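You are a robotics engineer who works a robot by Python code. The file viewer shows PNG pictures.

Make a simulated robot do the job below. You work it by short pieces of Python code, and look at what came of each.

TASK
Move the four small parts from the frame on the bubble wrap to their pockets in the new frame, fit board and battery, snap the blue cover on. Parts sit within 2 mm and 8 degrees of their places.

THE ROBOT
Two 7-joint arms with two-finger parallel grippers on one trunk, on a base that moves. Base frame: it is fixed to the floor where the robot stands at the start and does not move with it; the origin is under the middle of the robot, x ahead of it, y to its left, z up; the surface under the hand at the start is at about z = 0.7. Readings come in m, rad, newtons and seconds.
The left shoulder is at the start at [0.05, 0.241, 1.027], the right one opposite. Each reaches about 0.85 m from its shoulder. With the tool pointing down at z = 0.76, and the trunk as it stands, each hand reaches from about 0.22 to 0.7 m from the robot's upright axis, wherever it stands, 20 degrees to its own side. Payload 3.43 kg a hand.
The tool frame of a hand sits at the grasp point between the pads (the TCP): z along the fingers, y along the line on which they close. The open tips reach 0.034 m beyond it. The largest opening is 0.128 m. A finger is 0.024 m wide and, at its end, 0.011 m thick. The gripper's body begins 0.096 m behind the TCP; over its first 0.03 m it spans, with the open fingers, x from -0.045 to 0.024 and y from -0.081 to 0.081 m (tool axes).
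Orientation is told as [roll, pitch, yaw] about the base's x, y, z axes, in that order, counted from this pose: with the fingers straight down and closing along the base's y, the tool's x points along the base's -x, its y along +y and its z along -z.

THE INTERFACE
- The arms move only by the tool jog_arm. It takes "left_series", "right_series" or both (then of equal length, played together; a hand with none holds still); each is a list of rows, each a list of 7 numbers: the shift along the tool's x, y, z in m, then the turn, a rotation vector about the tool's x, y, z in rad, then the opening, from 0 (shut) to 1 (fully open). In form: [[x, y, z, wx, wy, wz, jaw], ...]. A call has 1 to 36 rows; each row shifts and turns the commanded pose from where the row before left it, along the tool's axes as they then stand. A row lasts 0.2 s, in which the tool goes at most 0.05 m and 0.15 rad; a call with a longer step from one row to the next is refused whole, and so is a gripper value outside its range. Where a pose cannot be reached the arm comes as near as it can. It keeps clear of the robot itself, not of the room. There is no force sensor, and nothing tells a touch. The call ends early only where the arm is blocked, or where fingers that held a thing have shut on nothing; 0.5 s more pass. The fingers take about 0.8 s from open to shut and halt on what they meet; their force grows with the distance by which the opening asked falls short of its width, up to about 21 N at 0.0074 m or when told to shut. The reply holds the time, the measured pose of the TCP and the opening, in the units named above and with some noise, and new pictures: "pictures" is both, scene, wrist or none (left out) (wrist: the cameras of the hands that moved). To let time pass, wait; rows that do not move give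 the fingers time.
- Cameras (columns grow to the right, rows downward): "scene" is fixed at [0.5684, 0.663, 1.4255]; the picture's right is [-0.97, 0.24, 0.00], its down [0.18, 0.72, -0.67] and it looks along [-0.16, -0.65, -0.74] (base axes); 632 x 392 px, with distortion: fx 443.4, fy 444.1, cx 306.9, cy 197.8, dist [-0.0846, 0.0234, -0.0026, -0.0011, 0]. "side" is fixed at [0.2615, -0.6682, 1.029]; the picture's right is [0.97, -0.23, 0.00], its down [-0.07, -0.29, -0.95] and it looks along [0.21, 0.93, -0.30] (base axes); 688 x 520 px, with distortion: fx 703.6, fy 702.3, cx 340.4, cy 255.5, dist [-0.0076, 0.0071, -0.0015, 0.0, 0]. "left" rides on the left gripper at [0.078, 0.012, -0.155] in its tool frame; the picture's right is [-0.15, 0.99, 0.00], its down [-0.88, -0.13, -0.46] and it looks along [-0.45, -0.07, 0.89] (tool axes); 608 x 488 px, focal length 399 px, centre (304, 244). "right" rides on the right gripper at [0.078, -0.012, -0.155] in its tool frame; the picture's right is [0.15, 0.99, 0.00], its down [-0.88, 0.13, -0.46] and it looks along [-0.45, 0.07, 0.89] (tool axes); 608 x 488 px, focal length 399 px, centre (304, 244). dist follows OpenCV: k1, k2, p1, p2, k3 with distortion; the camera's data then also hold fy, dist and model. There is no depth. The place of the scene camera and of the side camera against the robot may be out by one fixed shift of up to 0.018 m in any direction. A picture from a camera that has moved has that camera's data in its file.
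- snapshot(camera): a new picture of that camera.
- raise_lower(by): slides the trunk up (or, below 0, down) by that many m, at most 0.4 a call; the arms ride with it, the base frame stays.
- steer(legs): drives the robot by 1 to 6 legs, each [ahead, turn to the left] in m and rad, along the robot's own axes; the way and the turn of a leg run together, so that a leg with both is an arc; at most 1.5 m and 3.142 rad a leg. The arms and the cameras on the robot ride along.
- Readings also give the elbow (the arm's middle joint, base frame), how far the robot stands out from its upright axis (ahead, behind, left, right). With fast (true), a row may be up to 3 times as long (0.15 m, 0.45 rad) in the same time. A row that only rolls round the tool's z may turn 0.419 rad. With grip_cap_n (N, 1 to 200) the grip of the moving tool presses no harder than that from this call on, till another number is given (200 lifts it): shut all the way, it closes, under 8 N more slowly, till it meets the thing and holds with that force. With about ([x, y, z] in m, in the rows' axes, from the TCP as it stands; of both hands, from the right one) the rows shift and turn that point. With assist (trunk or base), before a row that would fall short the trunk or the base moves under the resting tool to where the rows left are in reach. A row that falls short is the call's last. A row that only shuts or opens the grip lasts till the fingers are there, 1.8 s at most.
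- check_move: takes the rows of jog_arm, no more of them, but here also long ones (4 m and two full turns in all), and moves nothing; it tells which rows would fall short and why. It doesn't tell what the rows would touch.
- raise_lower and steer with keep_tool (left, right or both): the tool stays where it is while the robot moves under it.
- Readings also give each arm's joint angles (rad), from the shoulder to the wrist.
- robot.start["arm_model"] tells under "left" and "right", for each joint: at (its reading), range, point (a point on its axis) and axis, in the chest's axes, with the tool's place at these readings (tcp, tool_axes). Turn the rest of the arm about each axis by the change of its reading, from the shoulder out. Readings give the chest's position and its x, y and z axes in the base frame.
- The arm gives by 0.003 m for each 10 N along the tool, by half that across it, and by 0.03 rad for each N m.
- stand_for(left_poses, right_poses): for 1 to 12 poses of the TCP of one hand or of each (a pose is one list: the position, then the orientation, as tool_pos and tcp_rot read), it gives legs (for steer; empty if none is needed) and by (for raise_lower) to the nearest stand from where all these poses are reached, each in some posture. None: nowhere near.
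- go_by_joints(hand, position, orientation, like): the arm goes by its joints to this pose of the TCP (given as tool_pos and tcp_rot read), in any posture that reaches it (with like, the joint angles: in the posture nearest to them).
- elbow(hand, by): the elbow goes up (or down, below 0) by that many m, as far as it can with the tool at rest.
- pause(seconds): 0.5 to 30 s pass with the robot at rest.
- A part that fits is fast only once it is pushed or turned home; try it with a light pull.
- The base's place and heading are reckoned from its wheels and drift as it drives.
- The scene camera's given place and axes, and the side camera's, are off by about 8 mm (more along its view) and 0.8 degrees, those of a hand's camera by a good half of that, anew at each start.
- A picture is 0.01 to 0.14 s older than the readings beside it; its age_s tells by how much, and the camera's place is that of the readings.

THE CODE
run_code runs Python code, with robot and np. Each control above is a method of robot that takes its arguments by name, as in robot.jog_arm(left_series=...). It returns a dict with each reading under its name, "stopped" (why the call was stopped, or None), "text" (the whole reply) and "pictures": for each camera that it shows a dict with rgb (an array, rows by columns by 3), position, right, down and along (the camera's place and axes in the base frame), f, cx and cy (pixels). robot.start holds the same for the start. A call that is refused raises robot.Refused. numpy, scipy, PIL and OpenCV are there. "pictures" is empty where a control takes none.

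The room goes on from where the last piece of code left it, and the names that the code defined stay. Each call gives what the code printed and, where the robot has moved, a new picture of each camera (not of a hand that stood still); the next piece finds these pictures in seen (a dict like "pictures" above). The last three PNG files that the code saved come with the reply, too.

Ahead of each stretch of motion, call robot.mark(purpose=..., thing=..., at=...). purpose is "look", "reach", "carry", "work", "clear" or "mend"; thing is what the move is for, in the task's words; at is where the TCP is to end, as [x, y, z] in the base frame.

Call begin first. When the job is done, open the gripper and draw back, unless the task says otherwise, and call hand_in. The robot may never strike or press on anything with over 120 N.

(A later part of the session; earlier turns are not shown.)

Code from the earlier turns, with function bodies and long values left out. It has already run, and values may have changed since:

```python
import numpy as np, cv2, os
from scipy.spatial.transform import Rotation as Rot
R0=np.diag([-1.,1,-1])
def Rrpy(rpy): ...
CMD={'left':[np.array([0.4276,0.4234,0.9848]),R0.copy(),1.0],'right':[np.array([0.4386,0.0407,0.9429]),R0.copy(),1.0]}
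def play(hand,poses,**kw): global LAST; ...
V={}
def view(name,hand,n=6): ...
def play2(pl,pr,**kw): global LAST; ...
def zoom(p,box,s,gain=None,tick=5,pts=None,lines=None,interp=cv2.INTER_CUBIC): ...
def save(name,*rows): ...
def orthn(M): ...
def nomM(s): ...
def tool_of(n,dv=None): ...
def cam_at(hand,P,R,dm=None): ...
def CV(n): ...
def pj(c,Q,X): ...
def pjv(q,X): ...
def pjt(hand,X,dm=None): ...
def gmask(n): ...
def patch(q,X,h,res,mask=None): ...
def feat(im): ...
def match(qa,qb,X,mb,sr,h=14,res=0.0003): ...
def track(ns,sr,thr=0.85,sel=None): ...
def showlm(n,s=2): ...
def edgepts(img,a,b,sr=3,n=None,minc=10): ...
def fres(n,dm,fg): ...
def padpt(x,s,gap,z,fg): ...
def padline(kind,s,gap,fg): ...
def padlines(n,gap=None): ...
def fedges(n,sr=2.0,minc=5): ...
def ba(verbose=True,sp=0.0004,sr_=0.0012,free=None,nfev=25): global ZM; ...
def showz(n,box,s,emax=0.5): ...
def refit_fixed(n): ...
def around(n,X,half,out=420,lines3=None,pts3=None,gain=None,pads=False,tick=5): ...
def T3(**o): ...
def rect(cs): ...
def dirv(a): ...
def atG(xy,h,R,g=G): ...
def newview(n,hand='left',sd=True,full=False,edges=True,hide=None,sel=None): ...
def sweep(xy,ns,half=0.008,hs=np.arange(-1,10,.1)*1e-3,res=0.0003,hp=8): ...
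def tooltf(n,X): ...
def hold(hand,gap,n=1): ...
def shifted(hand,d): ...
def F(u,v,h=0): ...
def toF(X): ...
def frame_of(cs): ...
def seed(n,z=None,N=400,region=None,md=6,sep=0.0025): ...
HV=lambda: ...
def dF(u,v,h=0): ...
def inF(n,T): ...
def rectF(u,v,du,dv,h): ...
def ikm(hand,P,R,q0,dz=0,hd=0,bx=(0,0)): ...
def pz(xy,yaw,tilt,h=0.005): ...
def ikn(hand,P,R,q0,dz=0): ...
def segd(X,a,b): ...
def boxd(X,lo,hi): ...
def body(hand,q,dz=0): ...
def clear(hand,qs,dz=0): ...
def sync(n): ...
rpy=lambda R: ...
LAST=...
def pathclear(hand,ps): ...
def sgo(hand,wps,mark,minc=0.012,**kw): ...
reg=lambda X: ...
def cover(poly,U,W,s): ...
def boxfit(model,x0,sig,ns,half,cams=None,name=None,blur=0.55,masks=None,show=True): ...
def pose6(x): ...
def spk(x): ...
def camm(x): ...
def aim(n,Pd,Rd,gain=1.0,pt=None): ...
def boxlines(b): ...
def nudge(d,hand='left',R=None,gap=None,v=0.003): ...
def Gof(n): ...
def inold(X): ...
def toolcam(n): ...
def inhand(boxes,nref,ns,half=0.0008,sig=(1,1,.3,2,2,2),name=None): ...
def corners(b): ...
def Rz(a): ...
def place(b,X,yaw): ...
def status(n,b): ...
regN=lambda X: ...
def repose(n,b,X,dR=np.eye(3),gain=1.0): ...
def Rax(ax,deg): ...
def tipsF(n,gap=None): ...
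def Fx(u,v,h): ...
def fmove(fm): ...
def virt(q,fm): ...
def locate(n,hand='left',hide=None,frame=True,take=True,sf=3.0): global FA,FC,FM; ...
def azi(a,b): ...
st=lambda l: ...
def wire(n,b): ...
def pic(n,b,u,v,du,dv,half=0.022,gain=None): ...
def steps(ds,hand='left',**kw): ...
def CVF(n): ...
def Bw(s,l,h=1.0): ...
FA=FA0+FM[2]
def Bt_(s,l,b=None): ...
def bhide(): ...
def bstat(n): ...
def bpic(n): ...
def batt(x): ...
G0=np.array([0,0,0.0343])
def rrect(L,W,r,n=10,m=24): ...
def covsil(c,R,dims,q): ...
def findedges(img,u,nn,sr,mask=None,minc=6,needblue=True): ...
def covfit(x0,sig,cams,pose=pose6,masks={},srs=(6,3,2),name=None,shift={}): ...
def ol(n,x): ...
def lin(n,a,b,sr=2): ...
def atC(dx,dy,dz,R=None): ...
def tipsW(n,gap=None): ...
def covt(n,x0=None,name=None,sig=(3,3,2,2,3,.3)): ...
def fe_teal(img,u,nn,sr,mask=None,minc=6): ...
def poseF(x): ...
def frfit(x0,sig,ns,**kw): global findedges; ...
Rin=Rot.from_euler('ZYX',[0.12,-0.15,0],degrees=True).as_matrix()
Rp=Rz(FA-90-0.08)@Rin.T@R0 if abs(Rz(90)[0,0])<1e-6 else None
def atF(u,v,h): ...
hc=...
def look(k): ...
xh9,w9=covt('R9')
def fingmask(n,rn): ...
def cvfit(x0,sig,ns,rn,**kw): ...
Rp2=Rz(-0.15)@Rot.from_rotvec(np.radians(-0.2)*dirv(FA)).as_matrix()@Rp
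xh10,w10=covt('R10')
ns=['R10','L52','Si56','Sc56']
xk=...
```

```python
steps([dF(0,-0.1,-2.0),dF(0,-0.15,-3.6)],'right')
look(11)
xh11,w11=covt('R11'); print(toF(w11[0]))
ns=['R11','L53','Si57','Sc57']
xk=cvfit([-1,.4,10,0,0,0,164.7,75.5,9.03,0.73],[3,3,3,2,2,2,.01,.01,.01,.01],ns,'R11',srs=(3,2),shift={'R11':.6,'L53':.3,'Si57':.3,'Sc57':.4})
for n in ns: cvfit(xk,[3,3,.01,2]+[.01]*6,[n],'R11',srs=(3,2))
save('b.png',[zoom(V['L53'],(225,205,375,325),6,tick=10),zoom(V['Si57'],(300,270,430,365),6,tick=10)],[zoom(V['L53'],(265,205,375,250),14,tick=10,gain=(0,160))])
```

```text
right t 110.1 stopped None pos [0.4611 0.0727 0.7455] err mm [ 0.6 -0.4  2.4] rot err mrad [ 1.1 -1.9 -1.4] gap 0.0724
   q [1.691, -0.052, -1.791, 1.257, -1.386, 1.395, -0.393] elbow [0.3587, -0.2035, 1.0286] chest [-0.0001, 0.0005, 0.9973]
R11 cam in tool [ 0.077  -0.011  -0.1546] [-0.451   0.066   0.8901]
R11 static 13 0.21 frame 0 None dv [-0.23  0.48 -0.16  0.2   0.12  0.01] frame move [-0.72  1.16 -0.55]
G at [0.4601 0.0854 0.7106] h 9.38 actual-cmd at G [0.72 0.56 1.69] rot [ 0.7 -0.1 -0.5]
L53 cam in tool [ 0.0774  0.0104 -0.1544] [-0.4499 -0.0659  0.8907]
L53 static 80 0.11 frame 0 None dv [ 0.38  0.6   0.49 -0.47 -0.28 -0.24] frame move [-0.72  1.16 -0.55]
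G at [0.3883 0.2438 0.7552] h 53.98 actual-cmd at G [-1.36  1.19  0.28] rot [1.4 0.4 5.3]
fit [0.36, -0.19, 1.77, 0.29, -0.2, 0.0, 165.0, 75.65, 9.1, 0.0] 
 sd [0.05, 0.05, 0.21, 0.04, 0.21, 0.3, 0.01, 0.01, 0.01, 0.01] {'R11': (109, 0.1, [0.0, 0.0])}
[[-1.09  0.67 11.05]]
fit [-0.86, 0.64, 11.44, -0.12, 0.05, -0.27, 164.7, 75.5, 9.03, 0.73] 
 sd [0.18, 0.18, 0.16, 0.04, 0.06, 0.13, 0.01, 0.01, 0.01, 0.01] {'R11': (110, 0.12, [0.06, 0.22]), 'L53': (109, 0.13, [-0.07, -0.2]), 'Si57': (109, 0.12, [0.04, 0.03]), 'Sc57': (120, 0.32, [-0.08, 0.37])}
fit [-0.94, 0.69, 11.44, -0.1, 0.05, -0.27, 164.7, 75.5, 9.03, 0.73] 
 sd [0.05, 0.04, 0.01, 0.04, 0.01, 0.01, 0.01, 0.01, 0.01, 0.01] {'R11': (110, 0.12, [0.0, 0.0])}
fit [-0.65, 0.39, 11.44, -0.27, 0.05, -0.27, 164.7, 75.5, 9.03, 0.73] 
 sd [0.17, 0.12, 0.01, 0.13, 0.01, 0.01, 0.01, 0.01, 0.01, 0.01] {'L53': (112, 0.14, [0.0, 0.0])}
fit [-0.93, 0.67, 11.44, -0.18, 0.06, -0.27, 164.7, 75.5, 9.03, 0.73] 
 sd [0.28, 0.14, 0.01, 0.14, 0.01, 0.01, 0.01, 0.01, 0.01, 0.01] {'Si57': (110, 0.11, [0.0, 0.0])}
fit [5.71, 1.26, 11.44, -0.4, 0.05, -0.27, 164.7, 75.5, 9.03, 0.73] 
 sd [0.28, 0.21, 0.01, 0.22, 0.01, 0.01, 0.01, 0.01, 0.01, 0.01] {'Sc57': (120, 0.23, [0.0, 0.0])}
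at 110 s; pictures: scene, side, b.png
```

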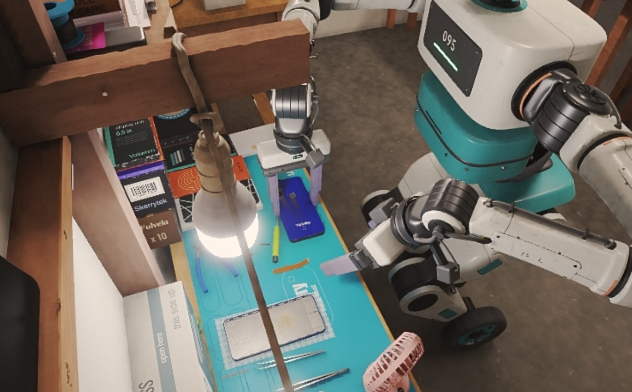

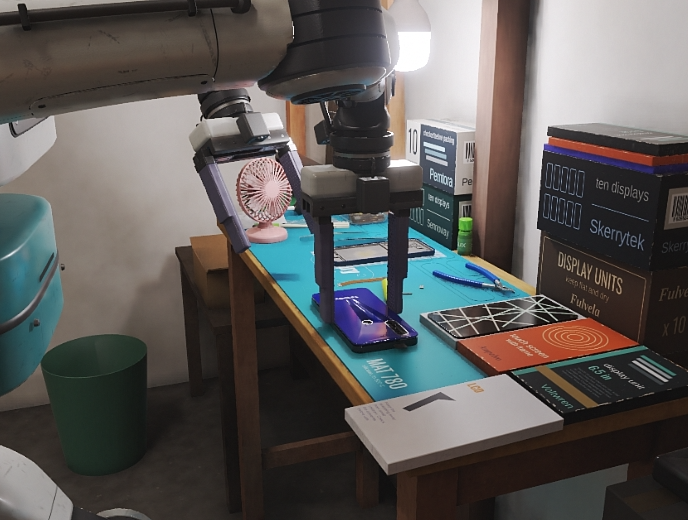

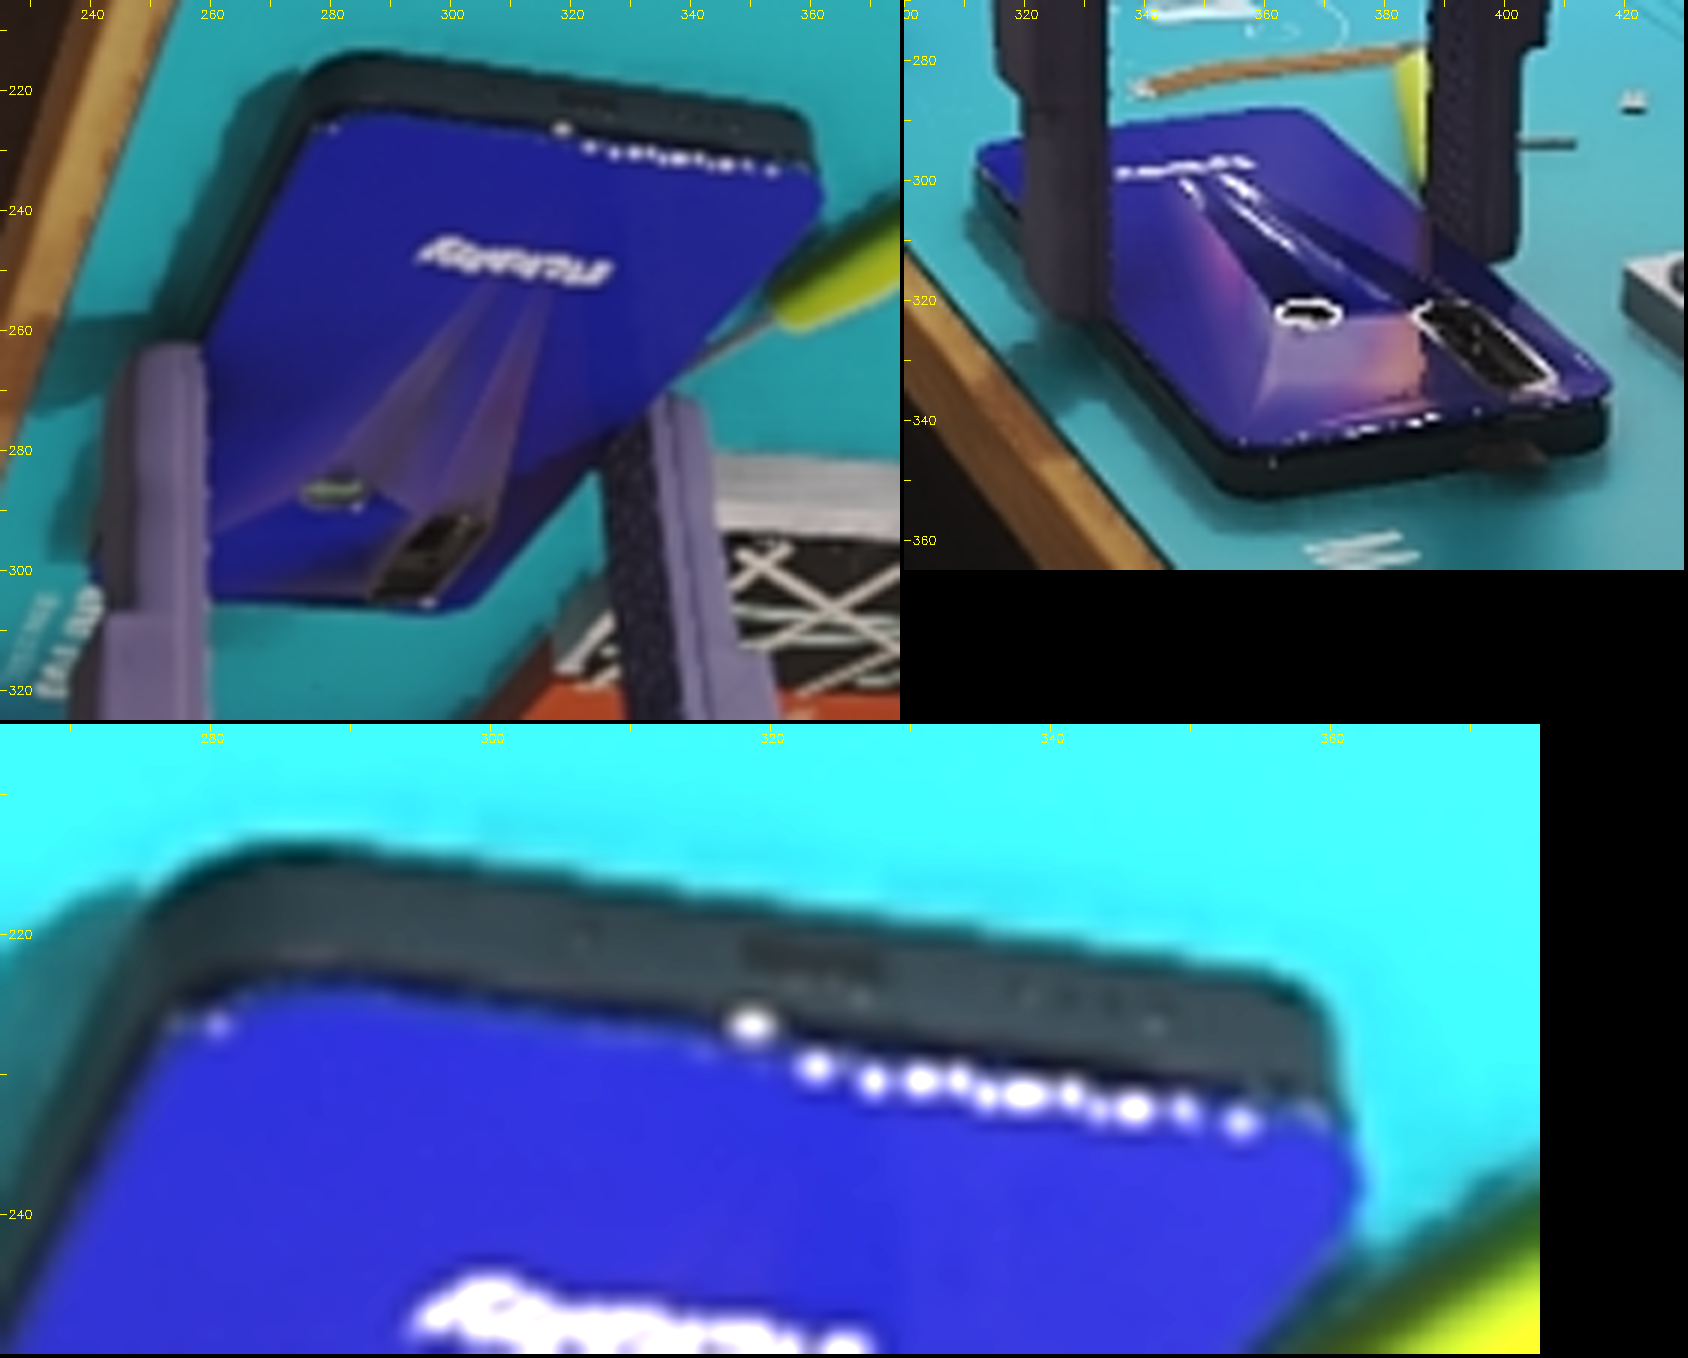

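```python
p,R,j=CMD['right']; p2=p+dF(0,0,1.8)
robot.mark(purpose='clear',thing='blue cover',at=[float(x) for x in p2])
play('right',[(p2,R,j),(p2,R,j),(p2,R,0.083/0.128)])
look(12)
def allfit(k,h0=10,per=True,pic=True):
    ns=['R%d'%k,'L%d'%(k+42),'Si%d'%(k+46)]
    xk=cvfit([-1,.5,h0,0,0,0,164.7,75.5,9.03,0.73],[3,3,3,2,2,2,.01,.01,.01,.01],ns,ns[0],srs=(3,2,1.5),shift=dict(zip(ns,(.6,.3,.3))))
    if per:
        for n in ns: cvfit(xk,[3,3,.01,2]+[.01]*6,[n],ns[0],srs=(2,1.5))
    if pic: save('b.png',[zoom(V[ns[1]],(225,205,375,325),6,tick=10),zoom(V[ns[2]],(300,270,430,365),6,tick=10)],[zoom(V[ns[1]],(265,205,375,250),14,tick=10,gain=(0,160))])
    return xk
x12=allfit(12)
```

```text
right t 111.6 stopped None pos [0.461  0.0727 0.7455] err mm [ 0.5 -0.4  0.6] rot err mrad [ 0.9  0.1 -1.4] gap 0.0825
   q [1.691, -0.054, -1.789, 1.257, -1.386, 1.396, -0.393] elbow [0.3587, -0.2035, 1.0286] chest [0.0001, 0.0005, 0.9972]
R12 cam in tool [ 0.0771 -0.0111 -0.1546] [-0.4515  0.0672  0.8898]
R12 static 11 0.19 frame 0 None dv [-0.33  0.48 -0.19  0.07  0.22  0.35] frame move [-0.72  1.16 -0.55]
G at [0.46   0.0854 0.7106] h 9.38 actual-cmd at G [ 0.61  0.52 -0.11] rot [-0.1  0.6  0. ]
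L54 cam in tool [ 0.0773  0.0102 -0.1544] [-0.4498 -0.0651  0.8907]
L54 static 72 0.16 frame 0 None dv [ 0.37  0.59  0.53 -0.36 -0.34 -0.16] frame move [-0.72  1.16 -0.55]
G at [0.3884 0.2438 0.755 ] h 53.81 actual-cmd at G [-1.21  1.17  0.11] rot [1.5 0.7 5.4]
fit [-0.87, 0.54, 10.9, -0.06, 0.03, -0.49, 164.7, 75.5, 9.03, 0.73] 
 sd [0.18, 0.18, 0.16, 0.04, 0.06, 0.13, 0.01, 0.01, 0.01, 0.01] {'R12': (136, 0.1, [-0.1, 0.27]), 'L54': (119, 0.11, [-0.02, -0.31]), 'Si58': (111, 0.1, [0.09, 0.03])}
fit [-0.97, 0.52, 10.9, -0.06, 0.03, -0.49, 164.7, 75.5, 9.03, 0.73] 
 sd [0.05, 0.04, 0.01, 0.04, 0.01, 0.01, 0.01, 0.01, 0.01, 0.01] {'R12': (137, 0.14, [0.0, 0.0])}
fit [-0.39, 0.25, 10.9, -0.26, 0.03, -0.49, 164.7, 75.5, 9.03, 0.73] 
 sd [0.17, 0.11, 0.01, 0.12, 0.01, 0.01, 0.01, 0.01, 0.01, 0.01] {'L54': (117, 0.16, [0.0, 0.0])}
fit [-0.93, 0.61, 10.9, -0.03, 0.03, -0.49, 164.7, 75.5, 9.03, 0.73] 
 sd [0.3, 0.14, 0.01, 0.15, 0.01, 0.01, 0.01, 0.01, 0.01, 0.01] {'Si58': (111, 0.09, [0.0, 0.0])}
at 112 s; pictures: scene, right, side, b.png
```

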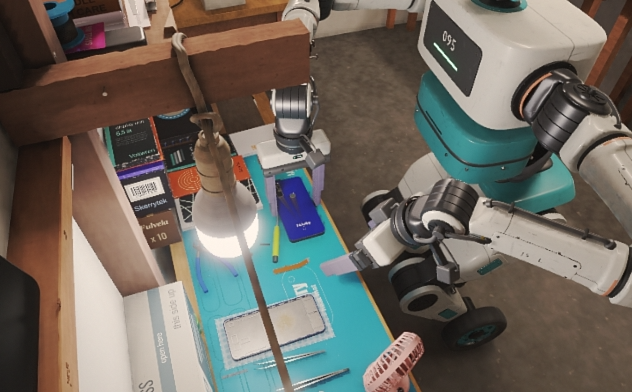

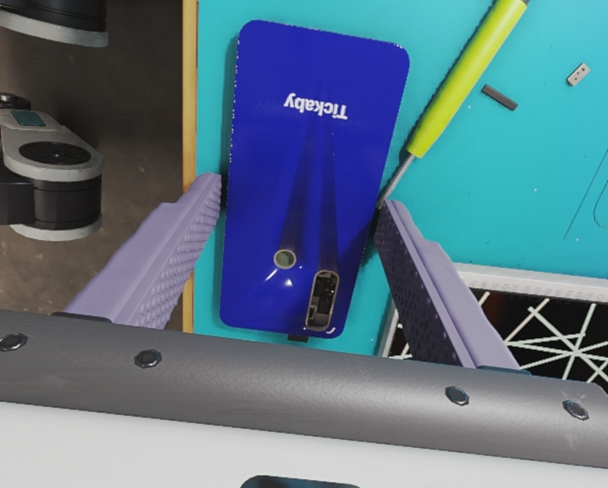

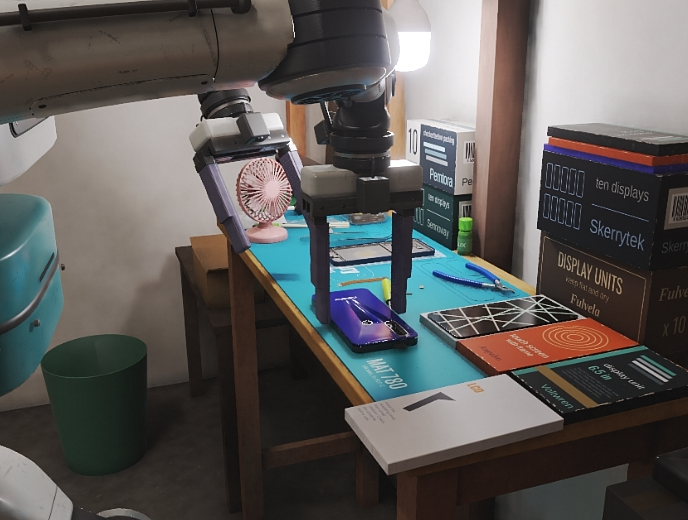

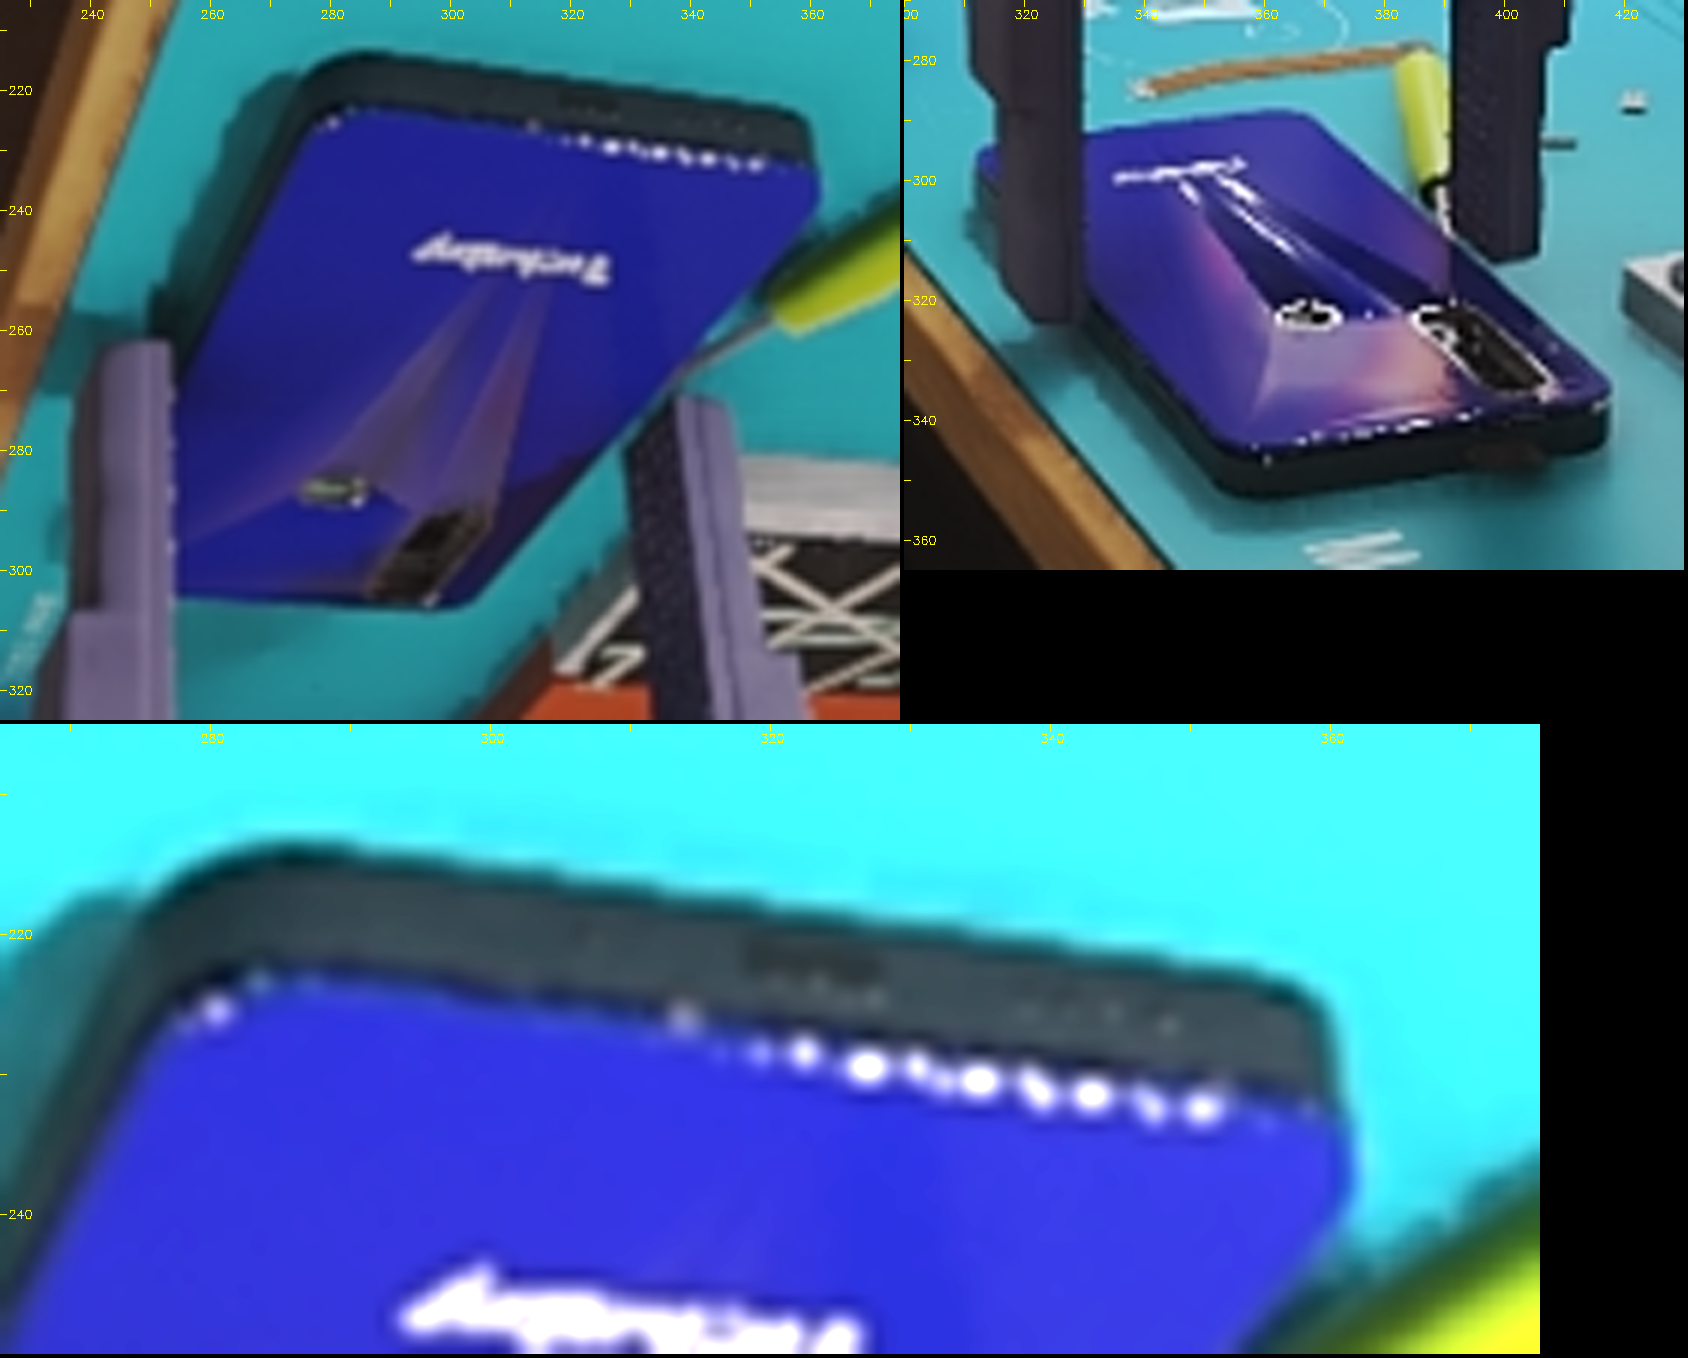

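```python
p,R,j=CMD['right']; PB=p-dF(0,0,9.4)   # commanded place for tips at height 0 over the cover's middle
at=lambda u,h,v=0: PB+dF(u,v,h); g=0.046/0.128
robot.mark(purpose='work',thing='blue cover',at=[float(x) for x in at(0,10.5)])
play('right',[(at(0,13),R,j),(at(0,17),R,j),(at(0,19),R,g),(at(0,19.5),R,g),(at(0,19),R,g),(at(0,17.5),R,g),(at(0,15.5),R,g),(at(0,13),R,g),(at(0,10.5),R,g),(at(0,8),R,g),(at(0,5.5),R,g),(at(0,5.5),R,g)])
look(13); x13=allfit(13,per=False)
```

```text
right t 114.5 stopped None pos [0.4592 0.0733 0.7469] err mm [-1.3  0.2  5.9] rot err mrad [-0.1 -0.   0.6] gap 0.0549
   q [1.691, -0.054, -1.785, 1.258, -1.386, 1.398, -0.391] elbow [0.3584, -0.2056, 1.0322] chest [-0.001, -0.0013, 0.9974]
R13 cam in tool [ 0.0783 -0.0104 -0.1549] [-0.449   0.0666  0.8911]
R13 static 25 0.15 frame 0 None dv [-0.2  -1.18  0.08 -0.86 -0.2  -0.38] frame move [-0.72  1.16 -0.55]
G at [0.4588 0.0861 0.7123] h 11.09 actual-cmd at G [-0.6   1.26  5.5 ] rot [ 1.   0.  -0.9]
L55 cam in tool [ 0.0772  0.0104 -0.1544] [-0.45   -0.0656  0.8906]
L55 static 88 0.13 frame 0 None dv [ 0.39  0.68  0.5  -0.4  -0.07 -0.32] frame move [-0.72  1.16 -0.55]
G at [0.3879 0.2437 0.7553] h 54.12 actual-cmd at G [-1.68  1.1   0.42] rot [ 1.7 -0.   5.3]
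fit [-0.6, 0.47, 9.21, -0.04, -0.23, 0.19, 164.7, 75.5, 9.03, 0.73] 
 sd [0.18, 0.19, 0.18, 0.05, 0.06, 0.16, 0.01, 0.01, 0.01, 0.01] {'R13': (90, 0.1, [-0.4, -0.02]), 'L55': (120, 0.29, [0.25, 0.01]), 'Si59': (112, 0.36, [-0.03, 0.3])}
at 115 s; pictures: scene, right, side, b.png
```

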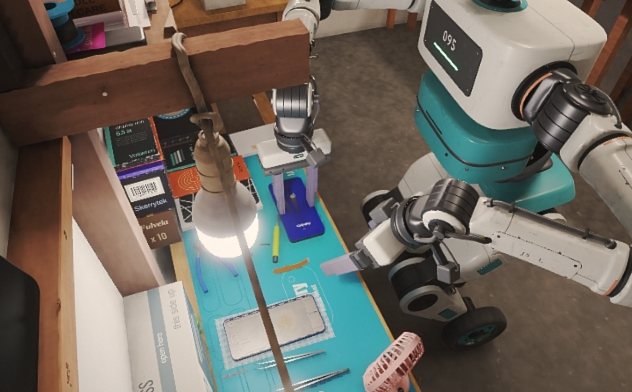

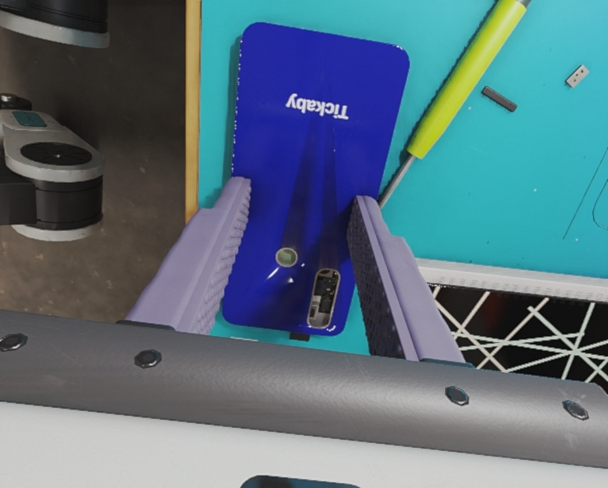

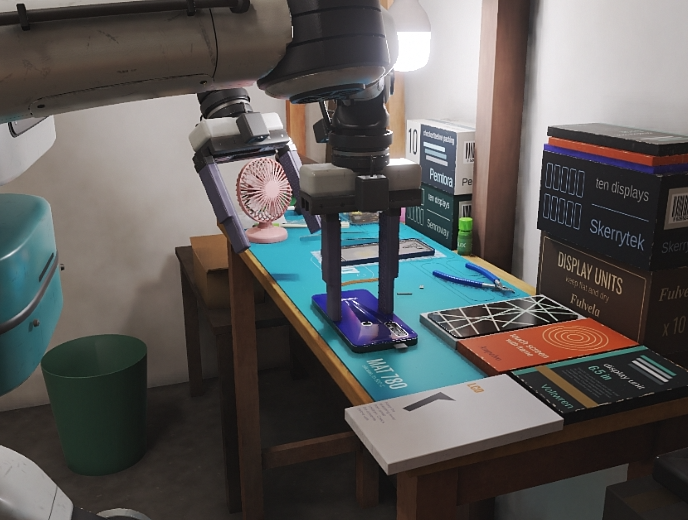

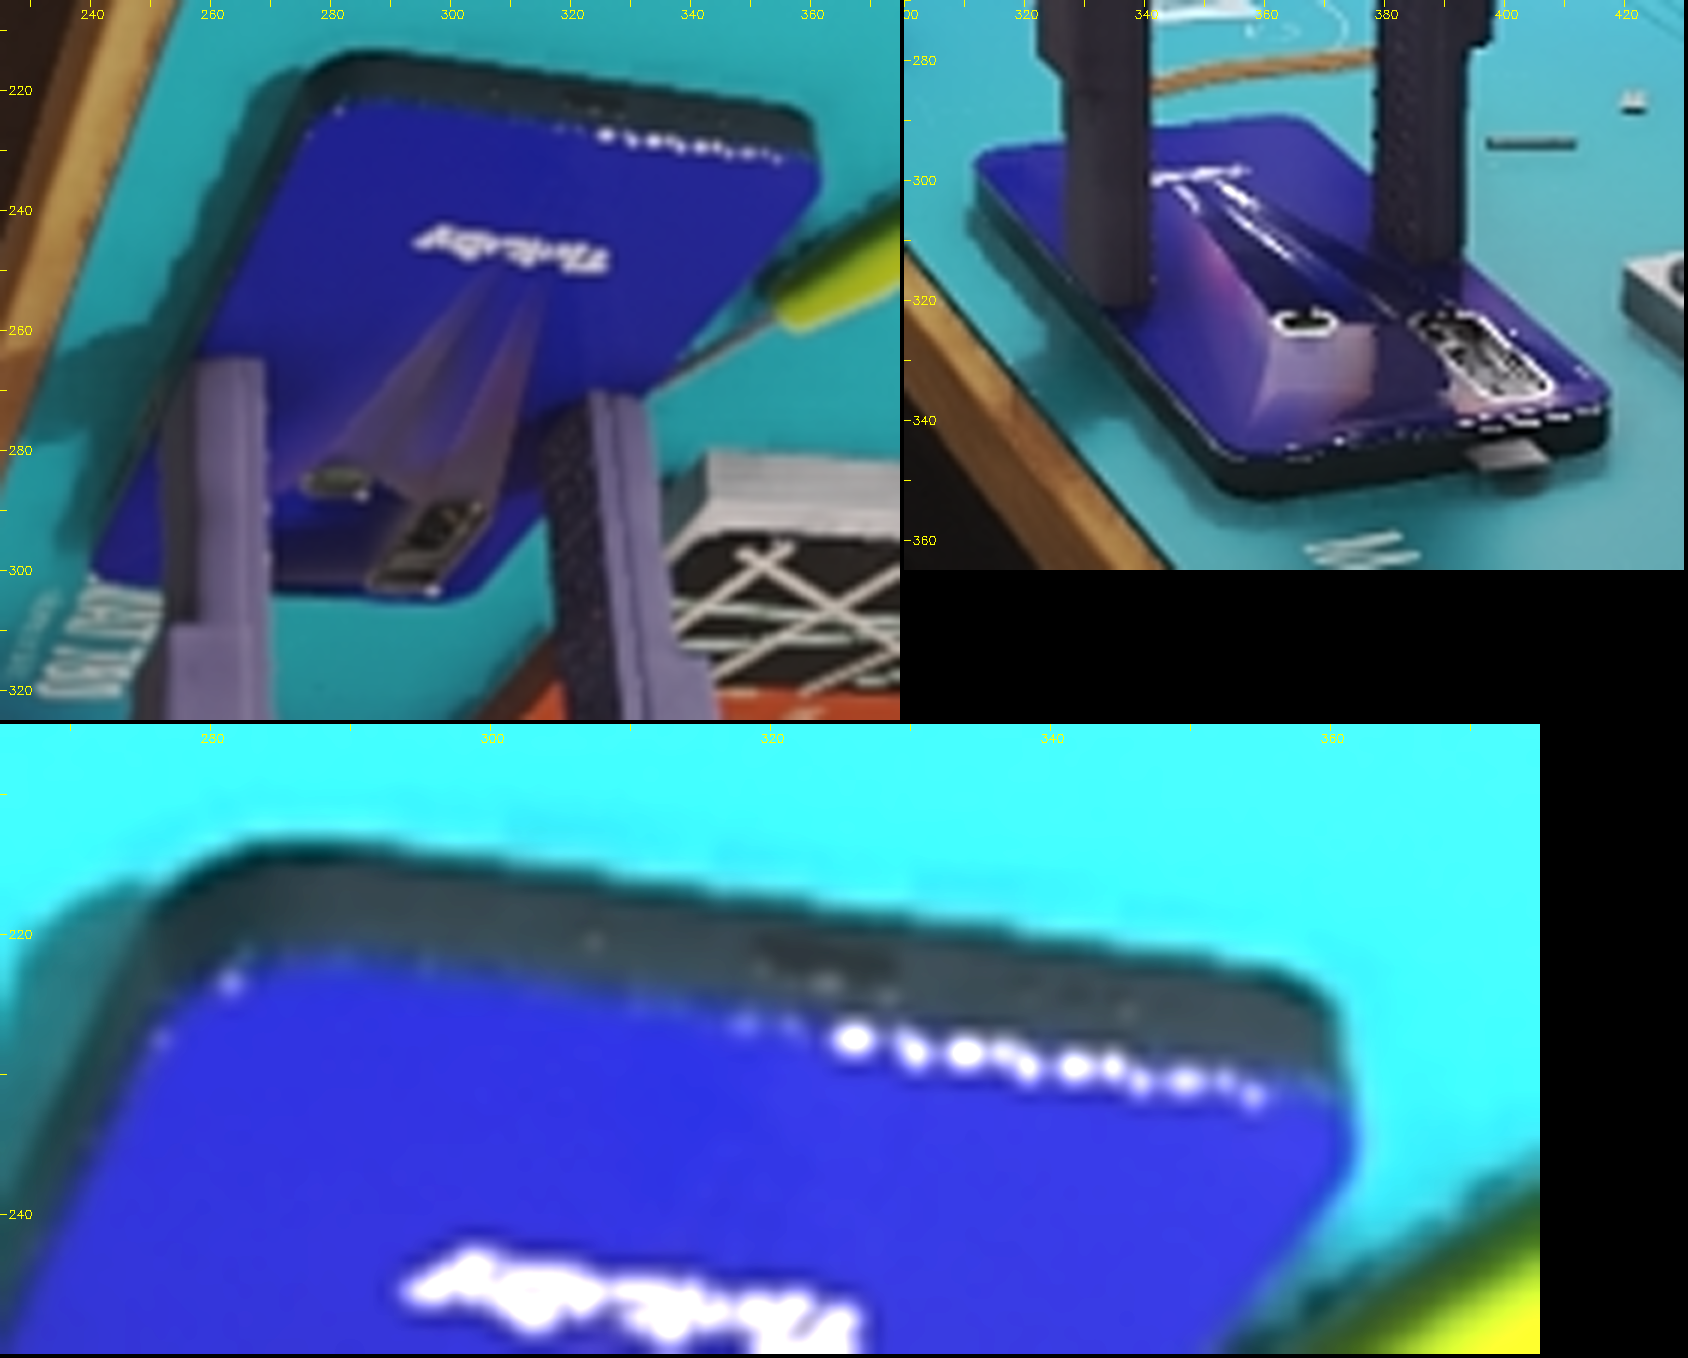

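```python
g=0.055/0.128
play('right',[(at(0,3.5),R,g),(at(0,1.5),R,g),(at(0,1.5),R,g)])
look(14); x14=allfit(14,9.3,per=False)
```

```text
right t 115.8 stopped None pos [0.4606 0.0728 0.7462] err mm [ 0.1 -0.3  9.2] rot err mrad [ 2.1 -1.8 -1.4] gap 0.0526
   q [1.689, -0.056, -1.785, 1.253, -1.386, 1.398, -0.393] elbow [0.3569, -0.2046, 1.0281] chest [-0.0014, -0.0014, 0.9975]
R14 cam in tool [ 0.0788 -0.0114 -0.1556] [-0.4506  0.068   0.8901]
R14 static 24 0.17 frame 0 None dv [-0.45 -0.62 -0.3  -0.37  0.2  -0.25] frame move [-0.72  1.16 -0.55]
G at [0.4591 0.0863 0.7122] h 10.96 actual-cmd at G [-0.23  1.46  9.37] rot [ 1.8 -1.9 -0.6]
L56 cam in tool [ 0.0771  0.0127 -0.1543] [-0.4476 -0.0673  0.8916]
L56 static 97 0.15 frame 0 None dv [-0.5  -0.29  0.05 -1.04  0.57  0.47] frame move [-0.72  1.16 -0.55]
G at [0.3876 0.2436 0.7558] h 54.61 actual-cmd at G [-2.02  1.    0.91] rot [ 1.6 -1.   5.1]
fit [-0.56, 0.56, 9.12, -0.02, -0.23, 0.06, 164.7, 75.5, 9.03, 0.73] 
 sd [0.18, 0.19, 0.19, 0.06, 0.06, 0.15, 0.01, 0.01, 0.01, 0.01] {'R14': (85, 0.1, [-0.24, -0.15]), 'L56': (121, 0.22, [0.12, 0.06]), 'Si60': (110, 0.32, [0.05, 0.22])}
at 116 s; pictures: scene, side, b.png
```

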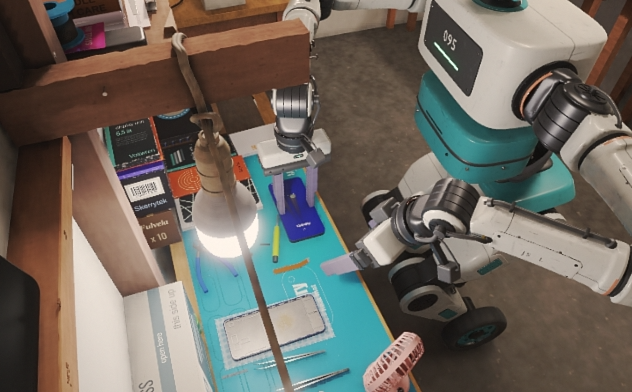

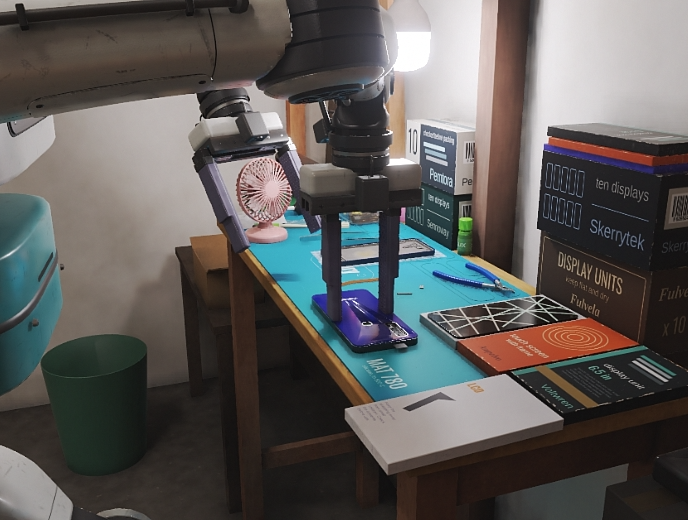

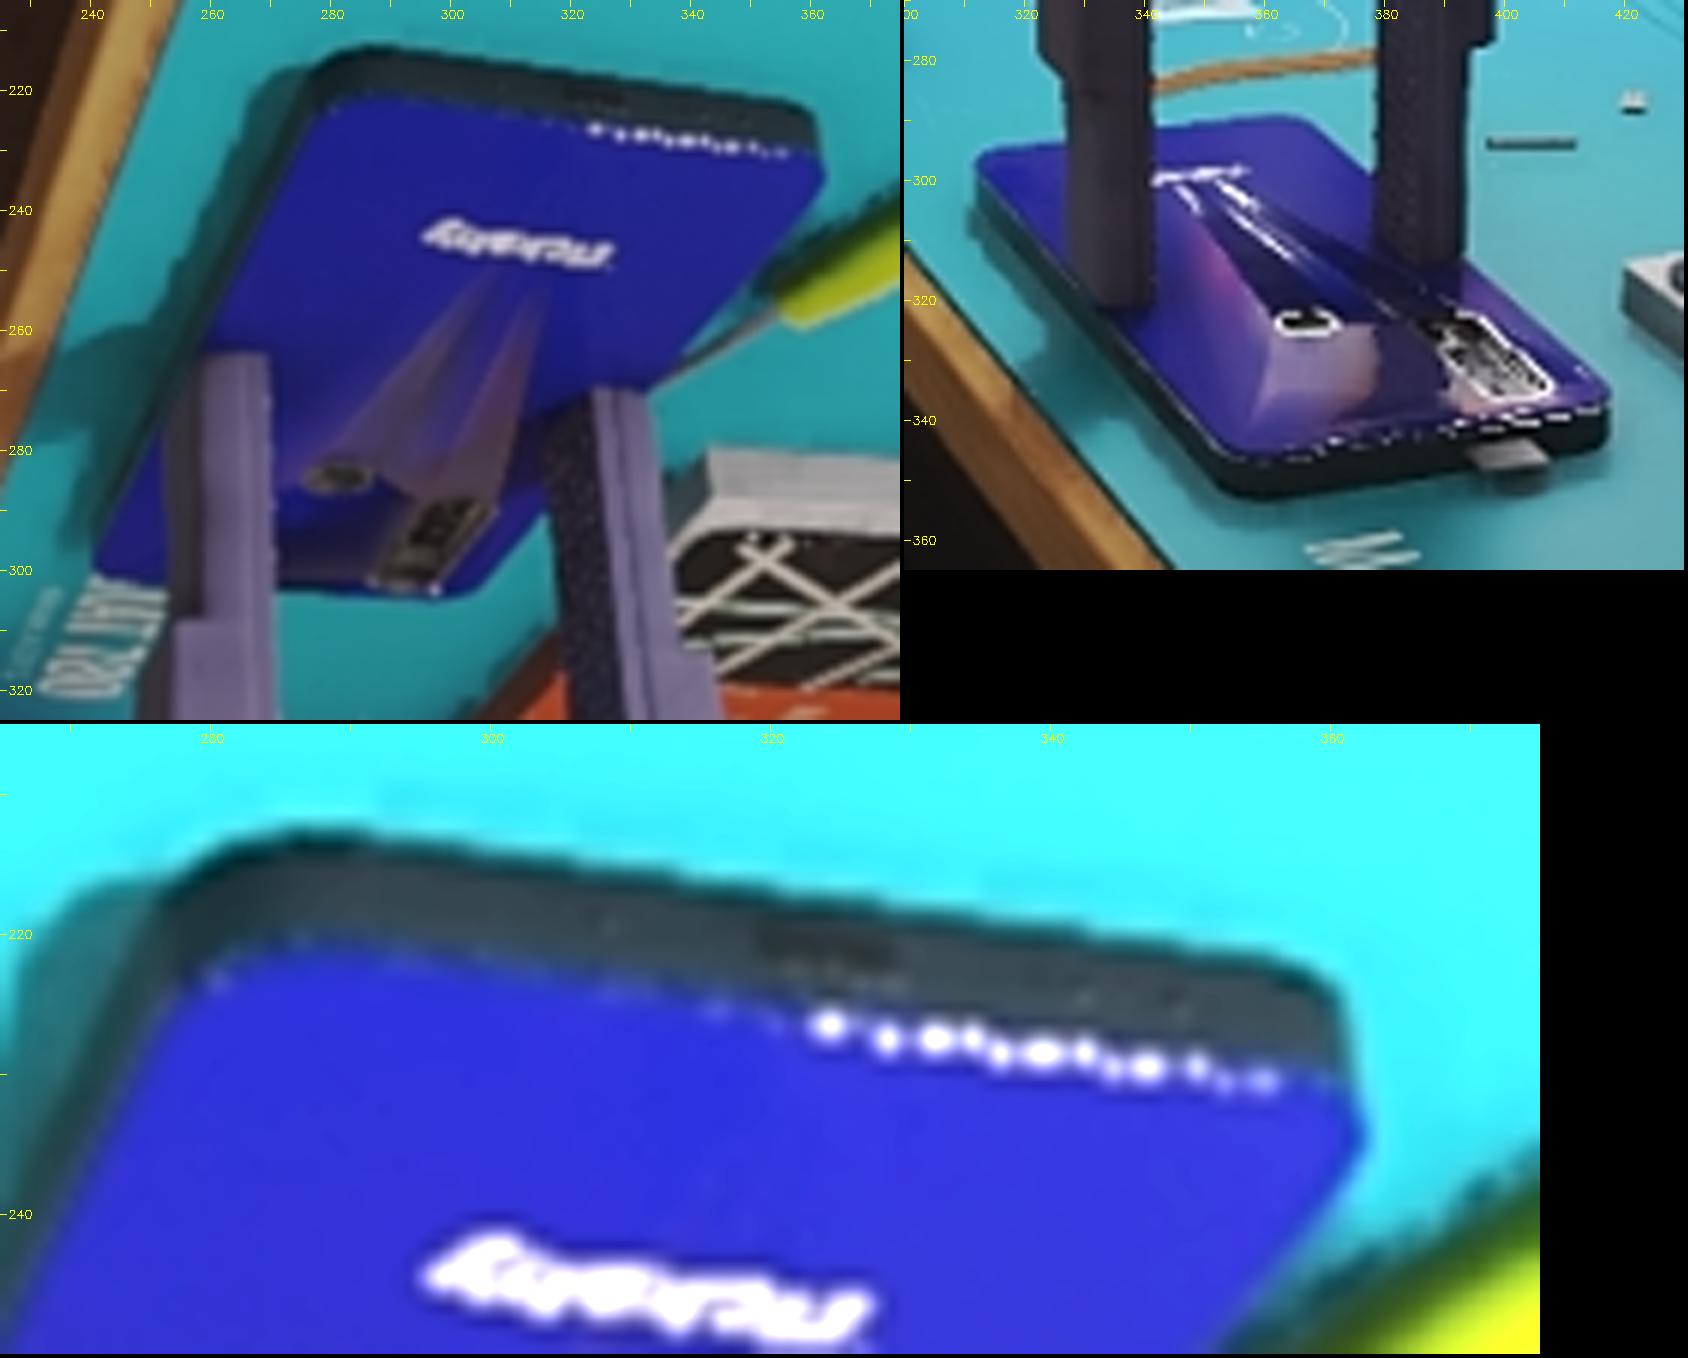

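```python
g2=0.082/0.128
play('right',[(at(0,5),R,g),(at(0,9),R,g),(at(0,13),R,g),(at(0,15),R,g),(at(0,15),R,g2)])
look(15); x15=allfit(15,9.3,per=True)
save('c.png',[zoom(V[n],(305,285,425,360),6,tick=10,gain=(0,170)) for n in('Si58','Si61')],[zoom(V[n],(305,285,425,360),6,tick=10,gain=(0,170)) for n in('Si54','Si60')])
```

```text
right t 117.3 stopped None pos [0.4616 0.0732 0.7506] err mm [1.1 0.1 0.1] rot err mrad [ 1.  -0.9 -1.4] gap 0.0815
   q [1.698, -0.056, -1.78, 1.251, -1.381, 1.407, -0.394] elbow [0.3564, -0.205, 1.0312] chest [0.0011, 0.0003, 0.9972]
R15 cam in tool [ 0.0783 -0.0116 -0.1557] [-0.45    0.068   0.8905]
R15 static 11 0.12 frame 0 None dv [-0.15 -0.65 -0.55 -0.33  0.55  0.11] frame move [-0.72  1.16 -0.55]
G at [0.4602 0.0862 0.7163] h 15.13 actual-cmd at G [0.87 1.34 0.04] rot [ 1.3 -0.4  0.5]
L57 cam in tool [ 0.0784  0.0106 -0.1547] [-0.4524 -0.0665  0.8893]
L57 static 74 0.16 frame 0 None dv [ 0.27  0.99 -0.88  0.79  0.96  0.13] frame move [-0.72  1.16 -0.55]
G at [0.3886 0.2436 0.7557] h 54.54 actual-cmd at G [-0.99  0.96  0.84] rot [1.6 1.7 5.2]
fit [-0.5, 0.32, 9.53, -0.03, -0.25, 0.29, 164.7, 75.5, 9.03, 0.73] 
 sd [0.18, 0.19, 0.16, 0.04, 0.06, 0.15, 0.01, 0.01, 0.01, 0.01] {'R15': (145, 0.11, [-0.14, 0.19]), 'L57': (133, 0.21, [-0.01, -0.13]), 'Si61': (124, 0.24, [0.22, 0.46])}
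fit [-0.57, 0.26, 9.53, -0.02, -0.25, 0.29, 164.7, 75.5, 9.03, 0.73] 
 sd [0.04, 0.04, 0.01, 0.04, 0.01, 0.01, 0.01, 0.01, 0.01, 0.01] {'R15': (146, 0.13, [0.0, 0.0])}
fit [-0.32, 0.29, 9.53, -0.38, -0.25, 0.29, 164.7, 75.5, 9.03, 0.73] 
 sd [0.15, 0.11, 0.01, 0.12, 0.01, 0.01, 0.01, 0.01, 0.01, 0.01] {'L57': (132, 0.16, [0.0, 0.0])}
fit [-2.29, 0.02, 9.53, -0.01, -0.25, 0.29, 164.7, 75.5, 9.03, 0.73] 
 sd [0.27, 0.14, 0.01, 0.16, 0.01, 0.01, 0.01, 0.01, 0.01, 0.01] {'Si61': (126, 0.2, [0.0, 0.0])}
at 117 s; pictures: scene, right, side, b.png, c.png
```

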